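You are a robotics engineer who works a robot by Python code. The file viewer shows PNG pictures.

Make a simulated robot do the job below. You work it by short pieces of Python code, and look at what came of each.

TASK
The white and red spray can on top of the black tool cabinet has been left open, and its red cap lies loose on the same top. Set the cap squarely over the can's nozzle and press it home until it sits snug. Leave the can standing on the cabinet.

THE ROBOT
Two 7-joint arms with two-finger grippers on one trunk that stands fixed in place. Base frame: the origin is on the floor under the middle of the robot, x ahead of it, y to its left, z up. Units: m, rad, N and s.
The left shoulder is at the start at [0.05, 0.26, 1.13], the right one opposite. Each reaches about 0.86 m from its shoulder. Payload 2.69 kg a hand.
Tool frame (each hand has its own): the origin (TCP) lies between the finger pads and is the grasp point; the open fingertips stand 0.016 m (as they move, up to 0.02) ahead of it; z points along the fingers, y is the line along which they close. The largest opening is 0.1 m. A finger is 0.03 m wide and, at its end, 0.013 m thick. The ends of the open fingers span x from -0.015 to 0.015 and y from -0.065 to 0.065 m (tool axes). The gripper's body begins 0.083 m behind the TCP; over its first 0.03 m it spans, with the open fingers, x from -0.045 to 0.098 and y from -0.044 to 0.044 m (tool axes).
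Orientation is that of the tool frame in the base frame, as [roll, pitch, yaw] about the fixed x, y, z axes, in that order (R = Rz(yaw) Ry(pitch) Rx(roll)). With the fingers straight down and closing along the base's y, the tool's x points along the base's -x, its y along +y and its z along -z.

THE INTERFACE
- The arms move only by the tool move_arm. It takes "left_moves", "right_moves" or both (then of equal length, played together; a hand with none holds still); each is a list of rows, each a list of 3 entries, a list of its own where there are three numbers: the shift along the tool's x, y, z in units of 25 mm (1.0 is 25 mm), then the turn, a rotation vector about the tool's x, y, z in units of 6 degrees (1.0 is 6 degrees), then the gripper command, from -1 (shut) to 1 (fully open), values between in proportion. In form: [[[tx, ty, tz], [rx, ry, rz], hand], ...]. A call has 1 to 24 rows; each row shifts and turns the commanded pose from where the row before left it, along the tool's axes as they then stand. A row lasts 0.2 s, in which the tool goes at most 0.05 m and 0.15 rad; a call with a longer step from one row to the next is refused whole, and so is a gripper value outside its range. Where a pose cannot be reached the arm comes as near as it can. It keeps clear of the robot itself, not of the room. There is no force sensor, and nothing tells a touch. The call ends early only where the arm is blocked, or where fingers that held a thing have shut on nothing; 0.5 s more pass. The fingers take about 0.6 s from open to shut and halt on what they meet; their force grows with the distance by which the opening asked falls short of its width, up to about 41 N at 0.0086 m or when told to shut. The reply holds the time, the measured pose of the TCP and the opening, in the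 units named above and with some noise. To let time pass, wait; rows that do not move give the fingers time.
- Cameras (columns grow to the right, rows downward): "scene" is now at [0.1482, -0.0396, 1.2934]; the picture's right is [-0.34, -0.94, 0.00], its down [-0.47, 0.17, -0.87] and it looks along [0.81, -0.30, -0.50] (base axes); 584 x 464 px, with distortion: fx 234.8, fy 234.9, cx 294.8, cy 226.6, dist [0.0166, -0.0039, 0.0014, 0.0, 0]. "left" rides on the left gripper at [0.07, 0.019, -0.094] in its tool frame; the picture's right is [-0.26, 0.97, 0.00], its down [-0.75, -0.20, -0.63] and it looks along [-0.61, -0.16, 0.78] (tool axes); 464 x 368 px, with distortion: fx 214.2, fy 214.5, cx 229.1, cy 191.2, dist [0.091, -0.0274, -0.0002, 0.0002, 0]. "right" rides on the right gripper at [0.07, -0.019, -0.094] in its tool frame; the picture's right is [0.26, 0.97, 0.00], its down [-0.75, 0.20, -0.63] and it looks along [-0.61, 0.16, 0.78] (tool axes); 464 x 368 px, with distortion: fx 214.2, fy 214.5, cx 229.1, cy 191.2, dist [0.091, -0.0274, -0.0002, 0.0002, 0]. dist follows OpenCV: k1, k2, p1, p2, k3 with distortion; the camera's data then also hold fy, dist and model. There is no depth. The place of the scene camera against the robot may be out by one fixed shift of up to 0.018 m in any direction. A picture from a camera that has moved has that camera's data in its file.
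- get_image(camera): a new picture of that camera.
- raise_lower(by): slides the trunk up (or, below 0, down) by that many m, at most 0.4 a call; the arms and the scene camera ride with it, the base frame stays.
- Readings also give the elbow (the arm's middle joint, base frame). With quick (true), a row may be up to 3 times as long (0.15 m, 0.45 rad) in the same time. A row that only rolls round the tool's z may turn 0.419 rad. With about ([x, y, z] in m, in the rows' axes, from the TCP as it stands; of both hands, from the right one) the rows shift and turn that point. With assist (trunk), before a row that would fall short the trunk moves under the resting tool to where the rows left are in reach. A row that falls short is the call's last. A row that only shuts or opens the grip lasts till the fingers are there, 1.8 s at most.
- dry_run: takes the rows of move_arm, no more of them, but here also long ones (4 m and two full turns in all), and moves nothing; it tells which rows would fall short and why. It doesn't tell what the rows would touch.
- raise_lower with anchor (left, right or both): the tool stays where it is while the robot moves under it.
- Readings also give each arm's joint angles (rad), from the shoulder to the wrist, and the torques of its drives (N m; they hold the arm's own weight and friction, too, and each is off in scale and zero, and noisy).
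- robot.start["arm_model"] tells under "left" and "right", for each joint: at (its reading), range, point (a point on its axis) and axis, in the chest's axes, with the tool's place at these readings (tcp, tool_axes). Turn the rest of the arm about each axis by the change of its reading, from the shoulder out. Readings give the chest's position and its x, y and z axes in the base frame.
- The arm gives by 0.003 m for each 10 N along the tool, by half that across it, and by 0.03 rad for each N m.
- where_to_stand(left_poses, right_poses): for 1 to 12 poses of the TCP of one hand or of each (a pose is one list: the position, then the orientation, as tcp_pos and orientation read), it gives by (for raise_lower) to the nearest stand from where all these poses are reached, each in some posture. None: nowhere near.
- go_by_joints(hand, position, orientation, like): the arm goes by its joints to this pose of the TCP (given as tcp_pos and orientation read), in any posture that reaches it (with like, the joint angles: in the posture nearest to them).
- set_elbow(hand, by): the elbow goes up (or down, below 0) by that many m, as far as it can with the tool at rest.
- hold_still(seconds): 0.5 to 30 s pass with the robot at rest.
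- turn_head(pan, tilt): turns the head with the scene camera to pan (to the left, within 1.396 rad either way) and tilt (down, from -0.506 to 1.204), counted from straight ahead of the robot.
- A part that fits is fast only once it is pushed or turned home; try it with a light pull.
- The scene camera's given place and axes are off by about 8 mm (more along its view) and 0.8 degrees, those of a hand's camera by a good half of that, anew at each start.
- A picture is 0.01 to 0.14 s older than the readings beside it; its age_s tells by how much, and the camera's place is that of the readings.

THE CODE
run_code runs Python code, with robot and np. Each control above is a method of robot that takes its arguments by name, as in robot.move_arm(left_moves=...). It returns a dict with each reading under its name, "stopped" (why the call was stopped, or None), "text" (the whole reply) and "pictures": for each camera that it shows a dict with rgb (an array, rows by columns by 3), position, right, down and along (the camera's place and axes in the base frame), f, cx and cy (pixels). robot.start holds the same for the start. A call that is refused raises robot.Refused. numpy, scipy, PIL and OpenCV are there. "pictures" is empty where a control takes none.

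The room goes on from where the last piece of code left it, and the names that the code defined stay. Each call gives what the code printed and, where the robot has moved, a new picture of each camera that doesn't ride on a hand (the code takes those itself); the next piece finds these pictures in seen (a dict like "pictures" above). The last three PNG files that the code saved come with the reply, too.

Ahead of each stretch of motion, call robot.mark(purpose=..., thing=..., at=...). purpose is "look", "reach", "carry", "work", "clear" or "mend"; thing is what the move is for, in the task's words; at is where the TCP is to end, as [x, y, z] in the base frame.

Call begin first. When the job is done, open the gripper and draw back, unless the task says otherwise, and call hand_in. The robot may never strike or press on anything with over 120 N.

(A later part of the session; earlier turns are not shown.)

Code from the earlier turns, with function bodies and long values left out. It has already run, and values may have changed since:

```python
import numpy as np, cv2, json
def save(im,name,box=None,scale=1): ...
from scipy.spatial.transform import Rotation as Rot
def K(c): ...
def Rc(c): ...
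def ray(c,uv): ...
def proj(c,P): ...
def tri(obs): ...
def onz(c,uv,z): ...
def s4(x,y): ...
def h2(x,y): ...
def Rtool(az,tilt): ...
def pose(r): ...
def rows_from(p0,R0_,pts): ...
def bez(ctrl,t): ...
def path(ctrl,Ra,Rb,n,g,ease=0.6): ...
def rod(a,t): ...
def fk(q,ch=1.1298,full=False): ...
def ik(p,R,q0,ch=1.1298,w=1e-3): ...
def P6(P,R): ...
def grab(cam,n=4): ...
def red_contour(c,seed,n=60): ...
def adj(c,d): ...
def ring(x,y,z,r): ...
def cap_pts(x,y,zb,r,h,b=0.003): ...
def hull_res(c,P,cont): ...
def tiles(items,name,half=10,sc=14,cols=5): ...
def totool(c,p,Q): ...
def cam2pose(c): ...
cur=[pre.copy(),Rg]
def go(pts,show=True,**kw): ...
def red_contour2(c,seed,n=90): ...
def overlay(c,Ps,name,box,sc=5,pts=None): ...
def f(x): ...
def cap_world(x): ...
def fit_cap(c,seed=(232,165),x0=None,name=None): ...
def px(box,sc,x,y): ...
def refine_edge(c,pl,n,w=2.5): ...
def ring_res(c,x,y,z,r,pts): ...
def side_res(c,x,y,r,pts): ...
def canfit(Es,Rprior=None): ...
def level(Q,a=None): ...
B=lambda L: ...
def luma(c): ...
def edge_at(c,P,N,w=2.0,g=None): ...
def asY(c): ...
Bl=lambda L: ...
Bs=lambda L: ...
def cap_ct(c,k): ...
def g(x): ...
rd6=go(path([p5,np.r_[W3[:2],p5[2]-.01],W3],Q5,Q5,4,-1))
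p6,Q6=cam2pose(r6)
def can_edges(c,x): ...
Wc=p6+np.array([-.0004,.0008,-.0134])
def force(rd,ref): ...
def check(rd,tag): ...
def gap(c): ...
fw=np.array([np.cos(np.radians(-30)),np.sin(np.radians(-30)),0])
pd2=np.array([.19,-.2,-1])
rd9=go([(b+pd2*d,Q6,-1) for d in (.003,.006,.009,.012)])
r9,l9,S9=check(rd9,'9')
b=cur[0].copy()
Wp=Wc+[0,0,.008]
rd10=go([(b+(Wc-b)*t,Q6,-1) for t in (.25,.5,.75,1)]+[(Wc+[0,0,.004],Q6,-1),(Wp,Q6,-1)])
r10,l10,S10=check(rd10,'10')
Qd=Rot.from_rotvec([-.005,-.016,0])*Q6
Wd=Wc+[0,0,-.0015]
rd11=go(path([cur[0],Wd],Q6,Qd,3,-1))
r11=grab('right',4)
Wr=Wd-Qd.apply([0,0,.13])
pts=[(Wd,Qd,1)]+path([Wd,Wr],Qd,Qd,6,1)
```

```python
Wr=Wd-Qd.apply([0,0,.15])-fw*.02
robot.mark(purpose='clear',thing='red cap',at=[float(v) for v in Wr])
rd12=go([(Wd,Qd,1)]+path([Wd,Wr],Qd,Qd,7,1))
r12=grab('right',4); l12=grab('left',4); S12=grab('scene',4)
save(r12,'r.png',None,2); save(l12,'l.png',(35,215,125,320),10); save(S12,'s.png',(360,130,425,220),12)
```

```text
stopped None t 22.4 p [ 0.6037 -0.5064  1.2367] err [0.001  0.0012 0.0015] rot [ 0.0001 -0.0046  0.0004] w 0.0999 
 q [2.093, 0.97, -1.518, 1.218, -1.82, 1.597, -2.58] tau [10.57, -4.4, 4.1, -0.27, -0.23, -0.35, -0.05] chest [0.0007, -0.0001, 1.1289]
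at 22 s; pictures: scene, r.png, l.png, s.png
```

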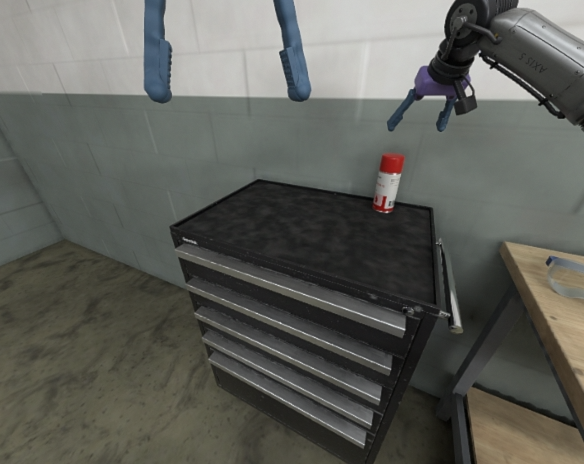

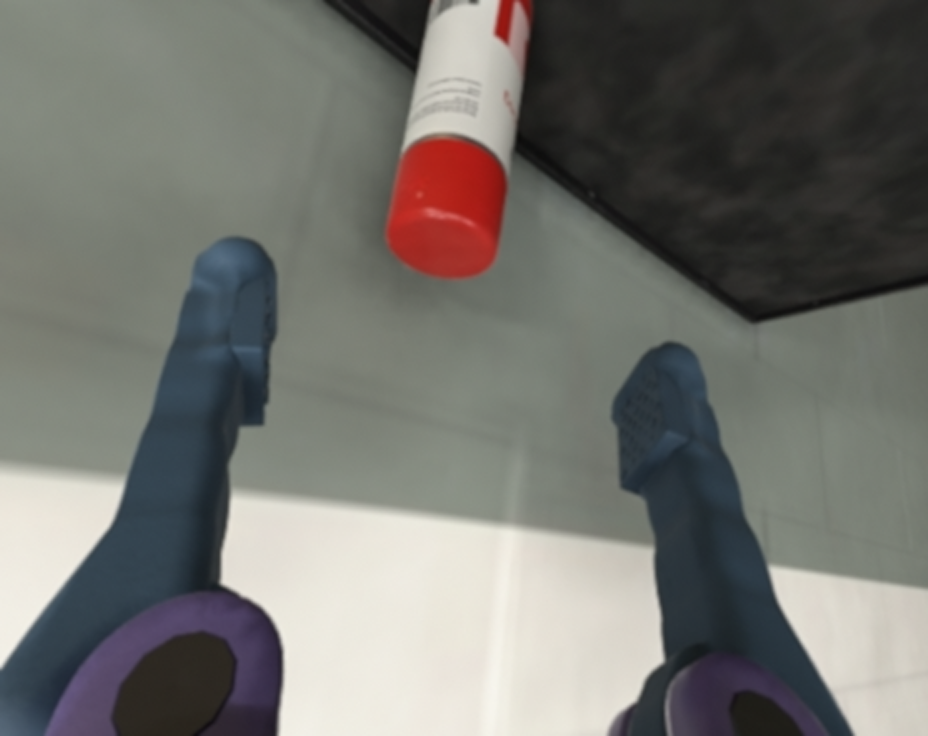

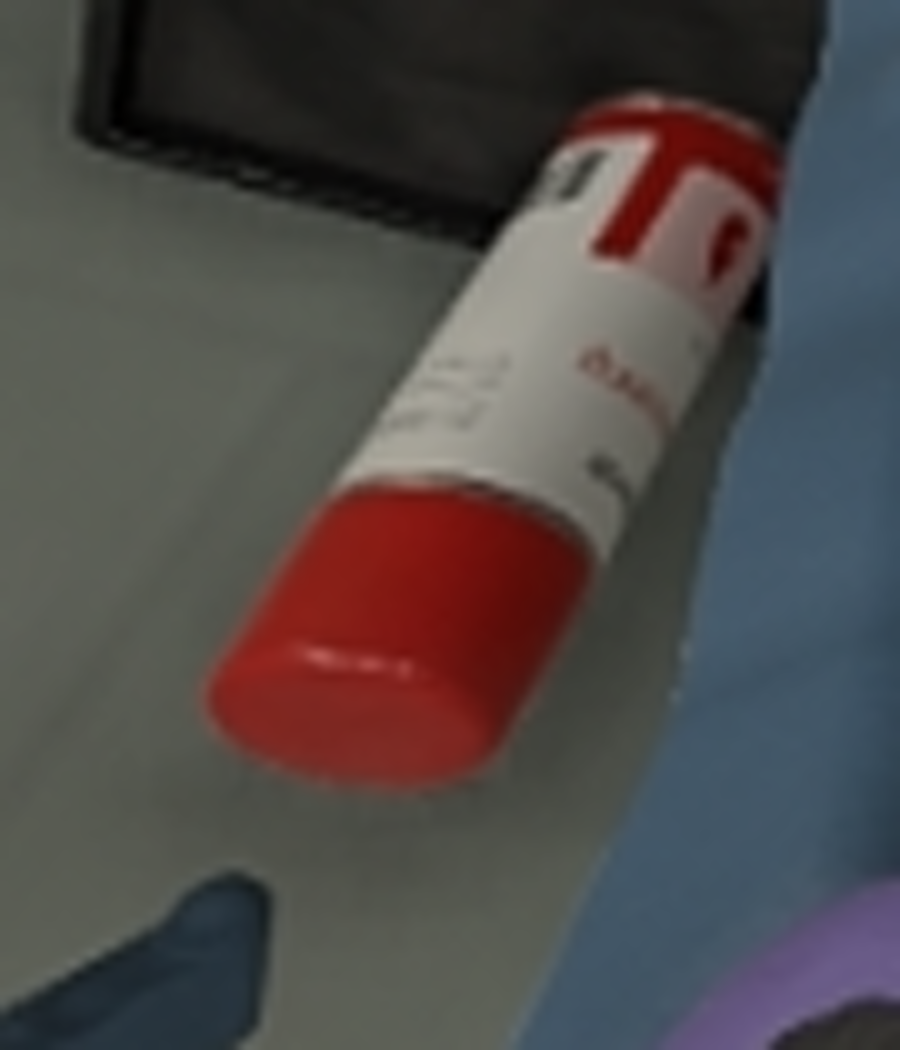

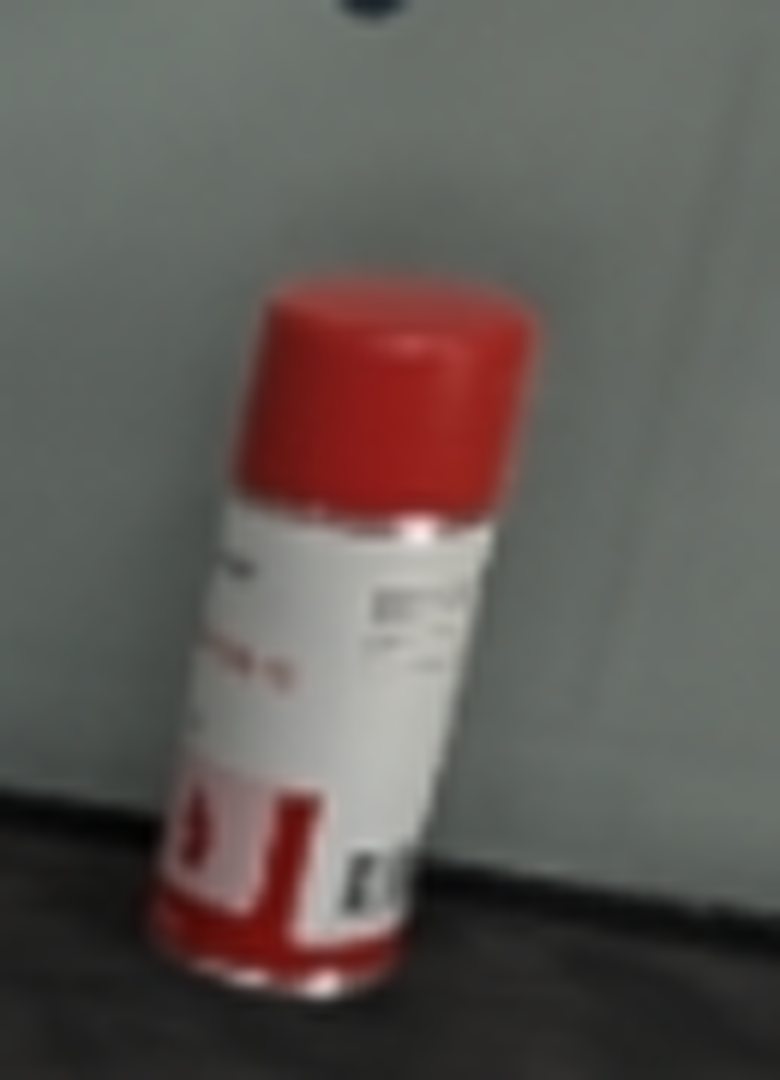

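Request:
hand_in()

```text
Handed in.
```

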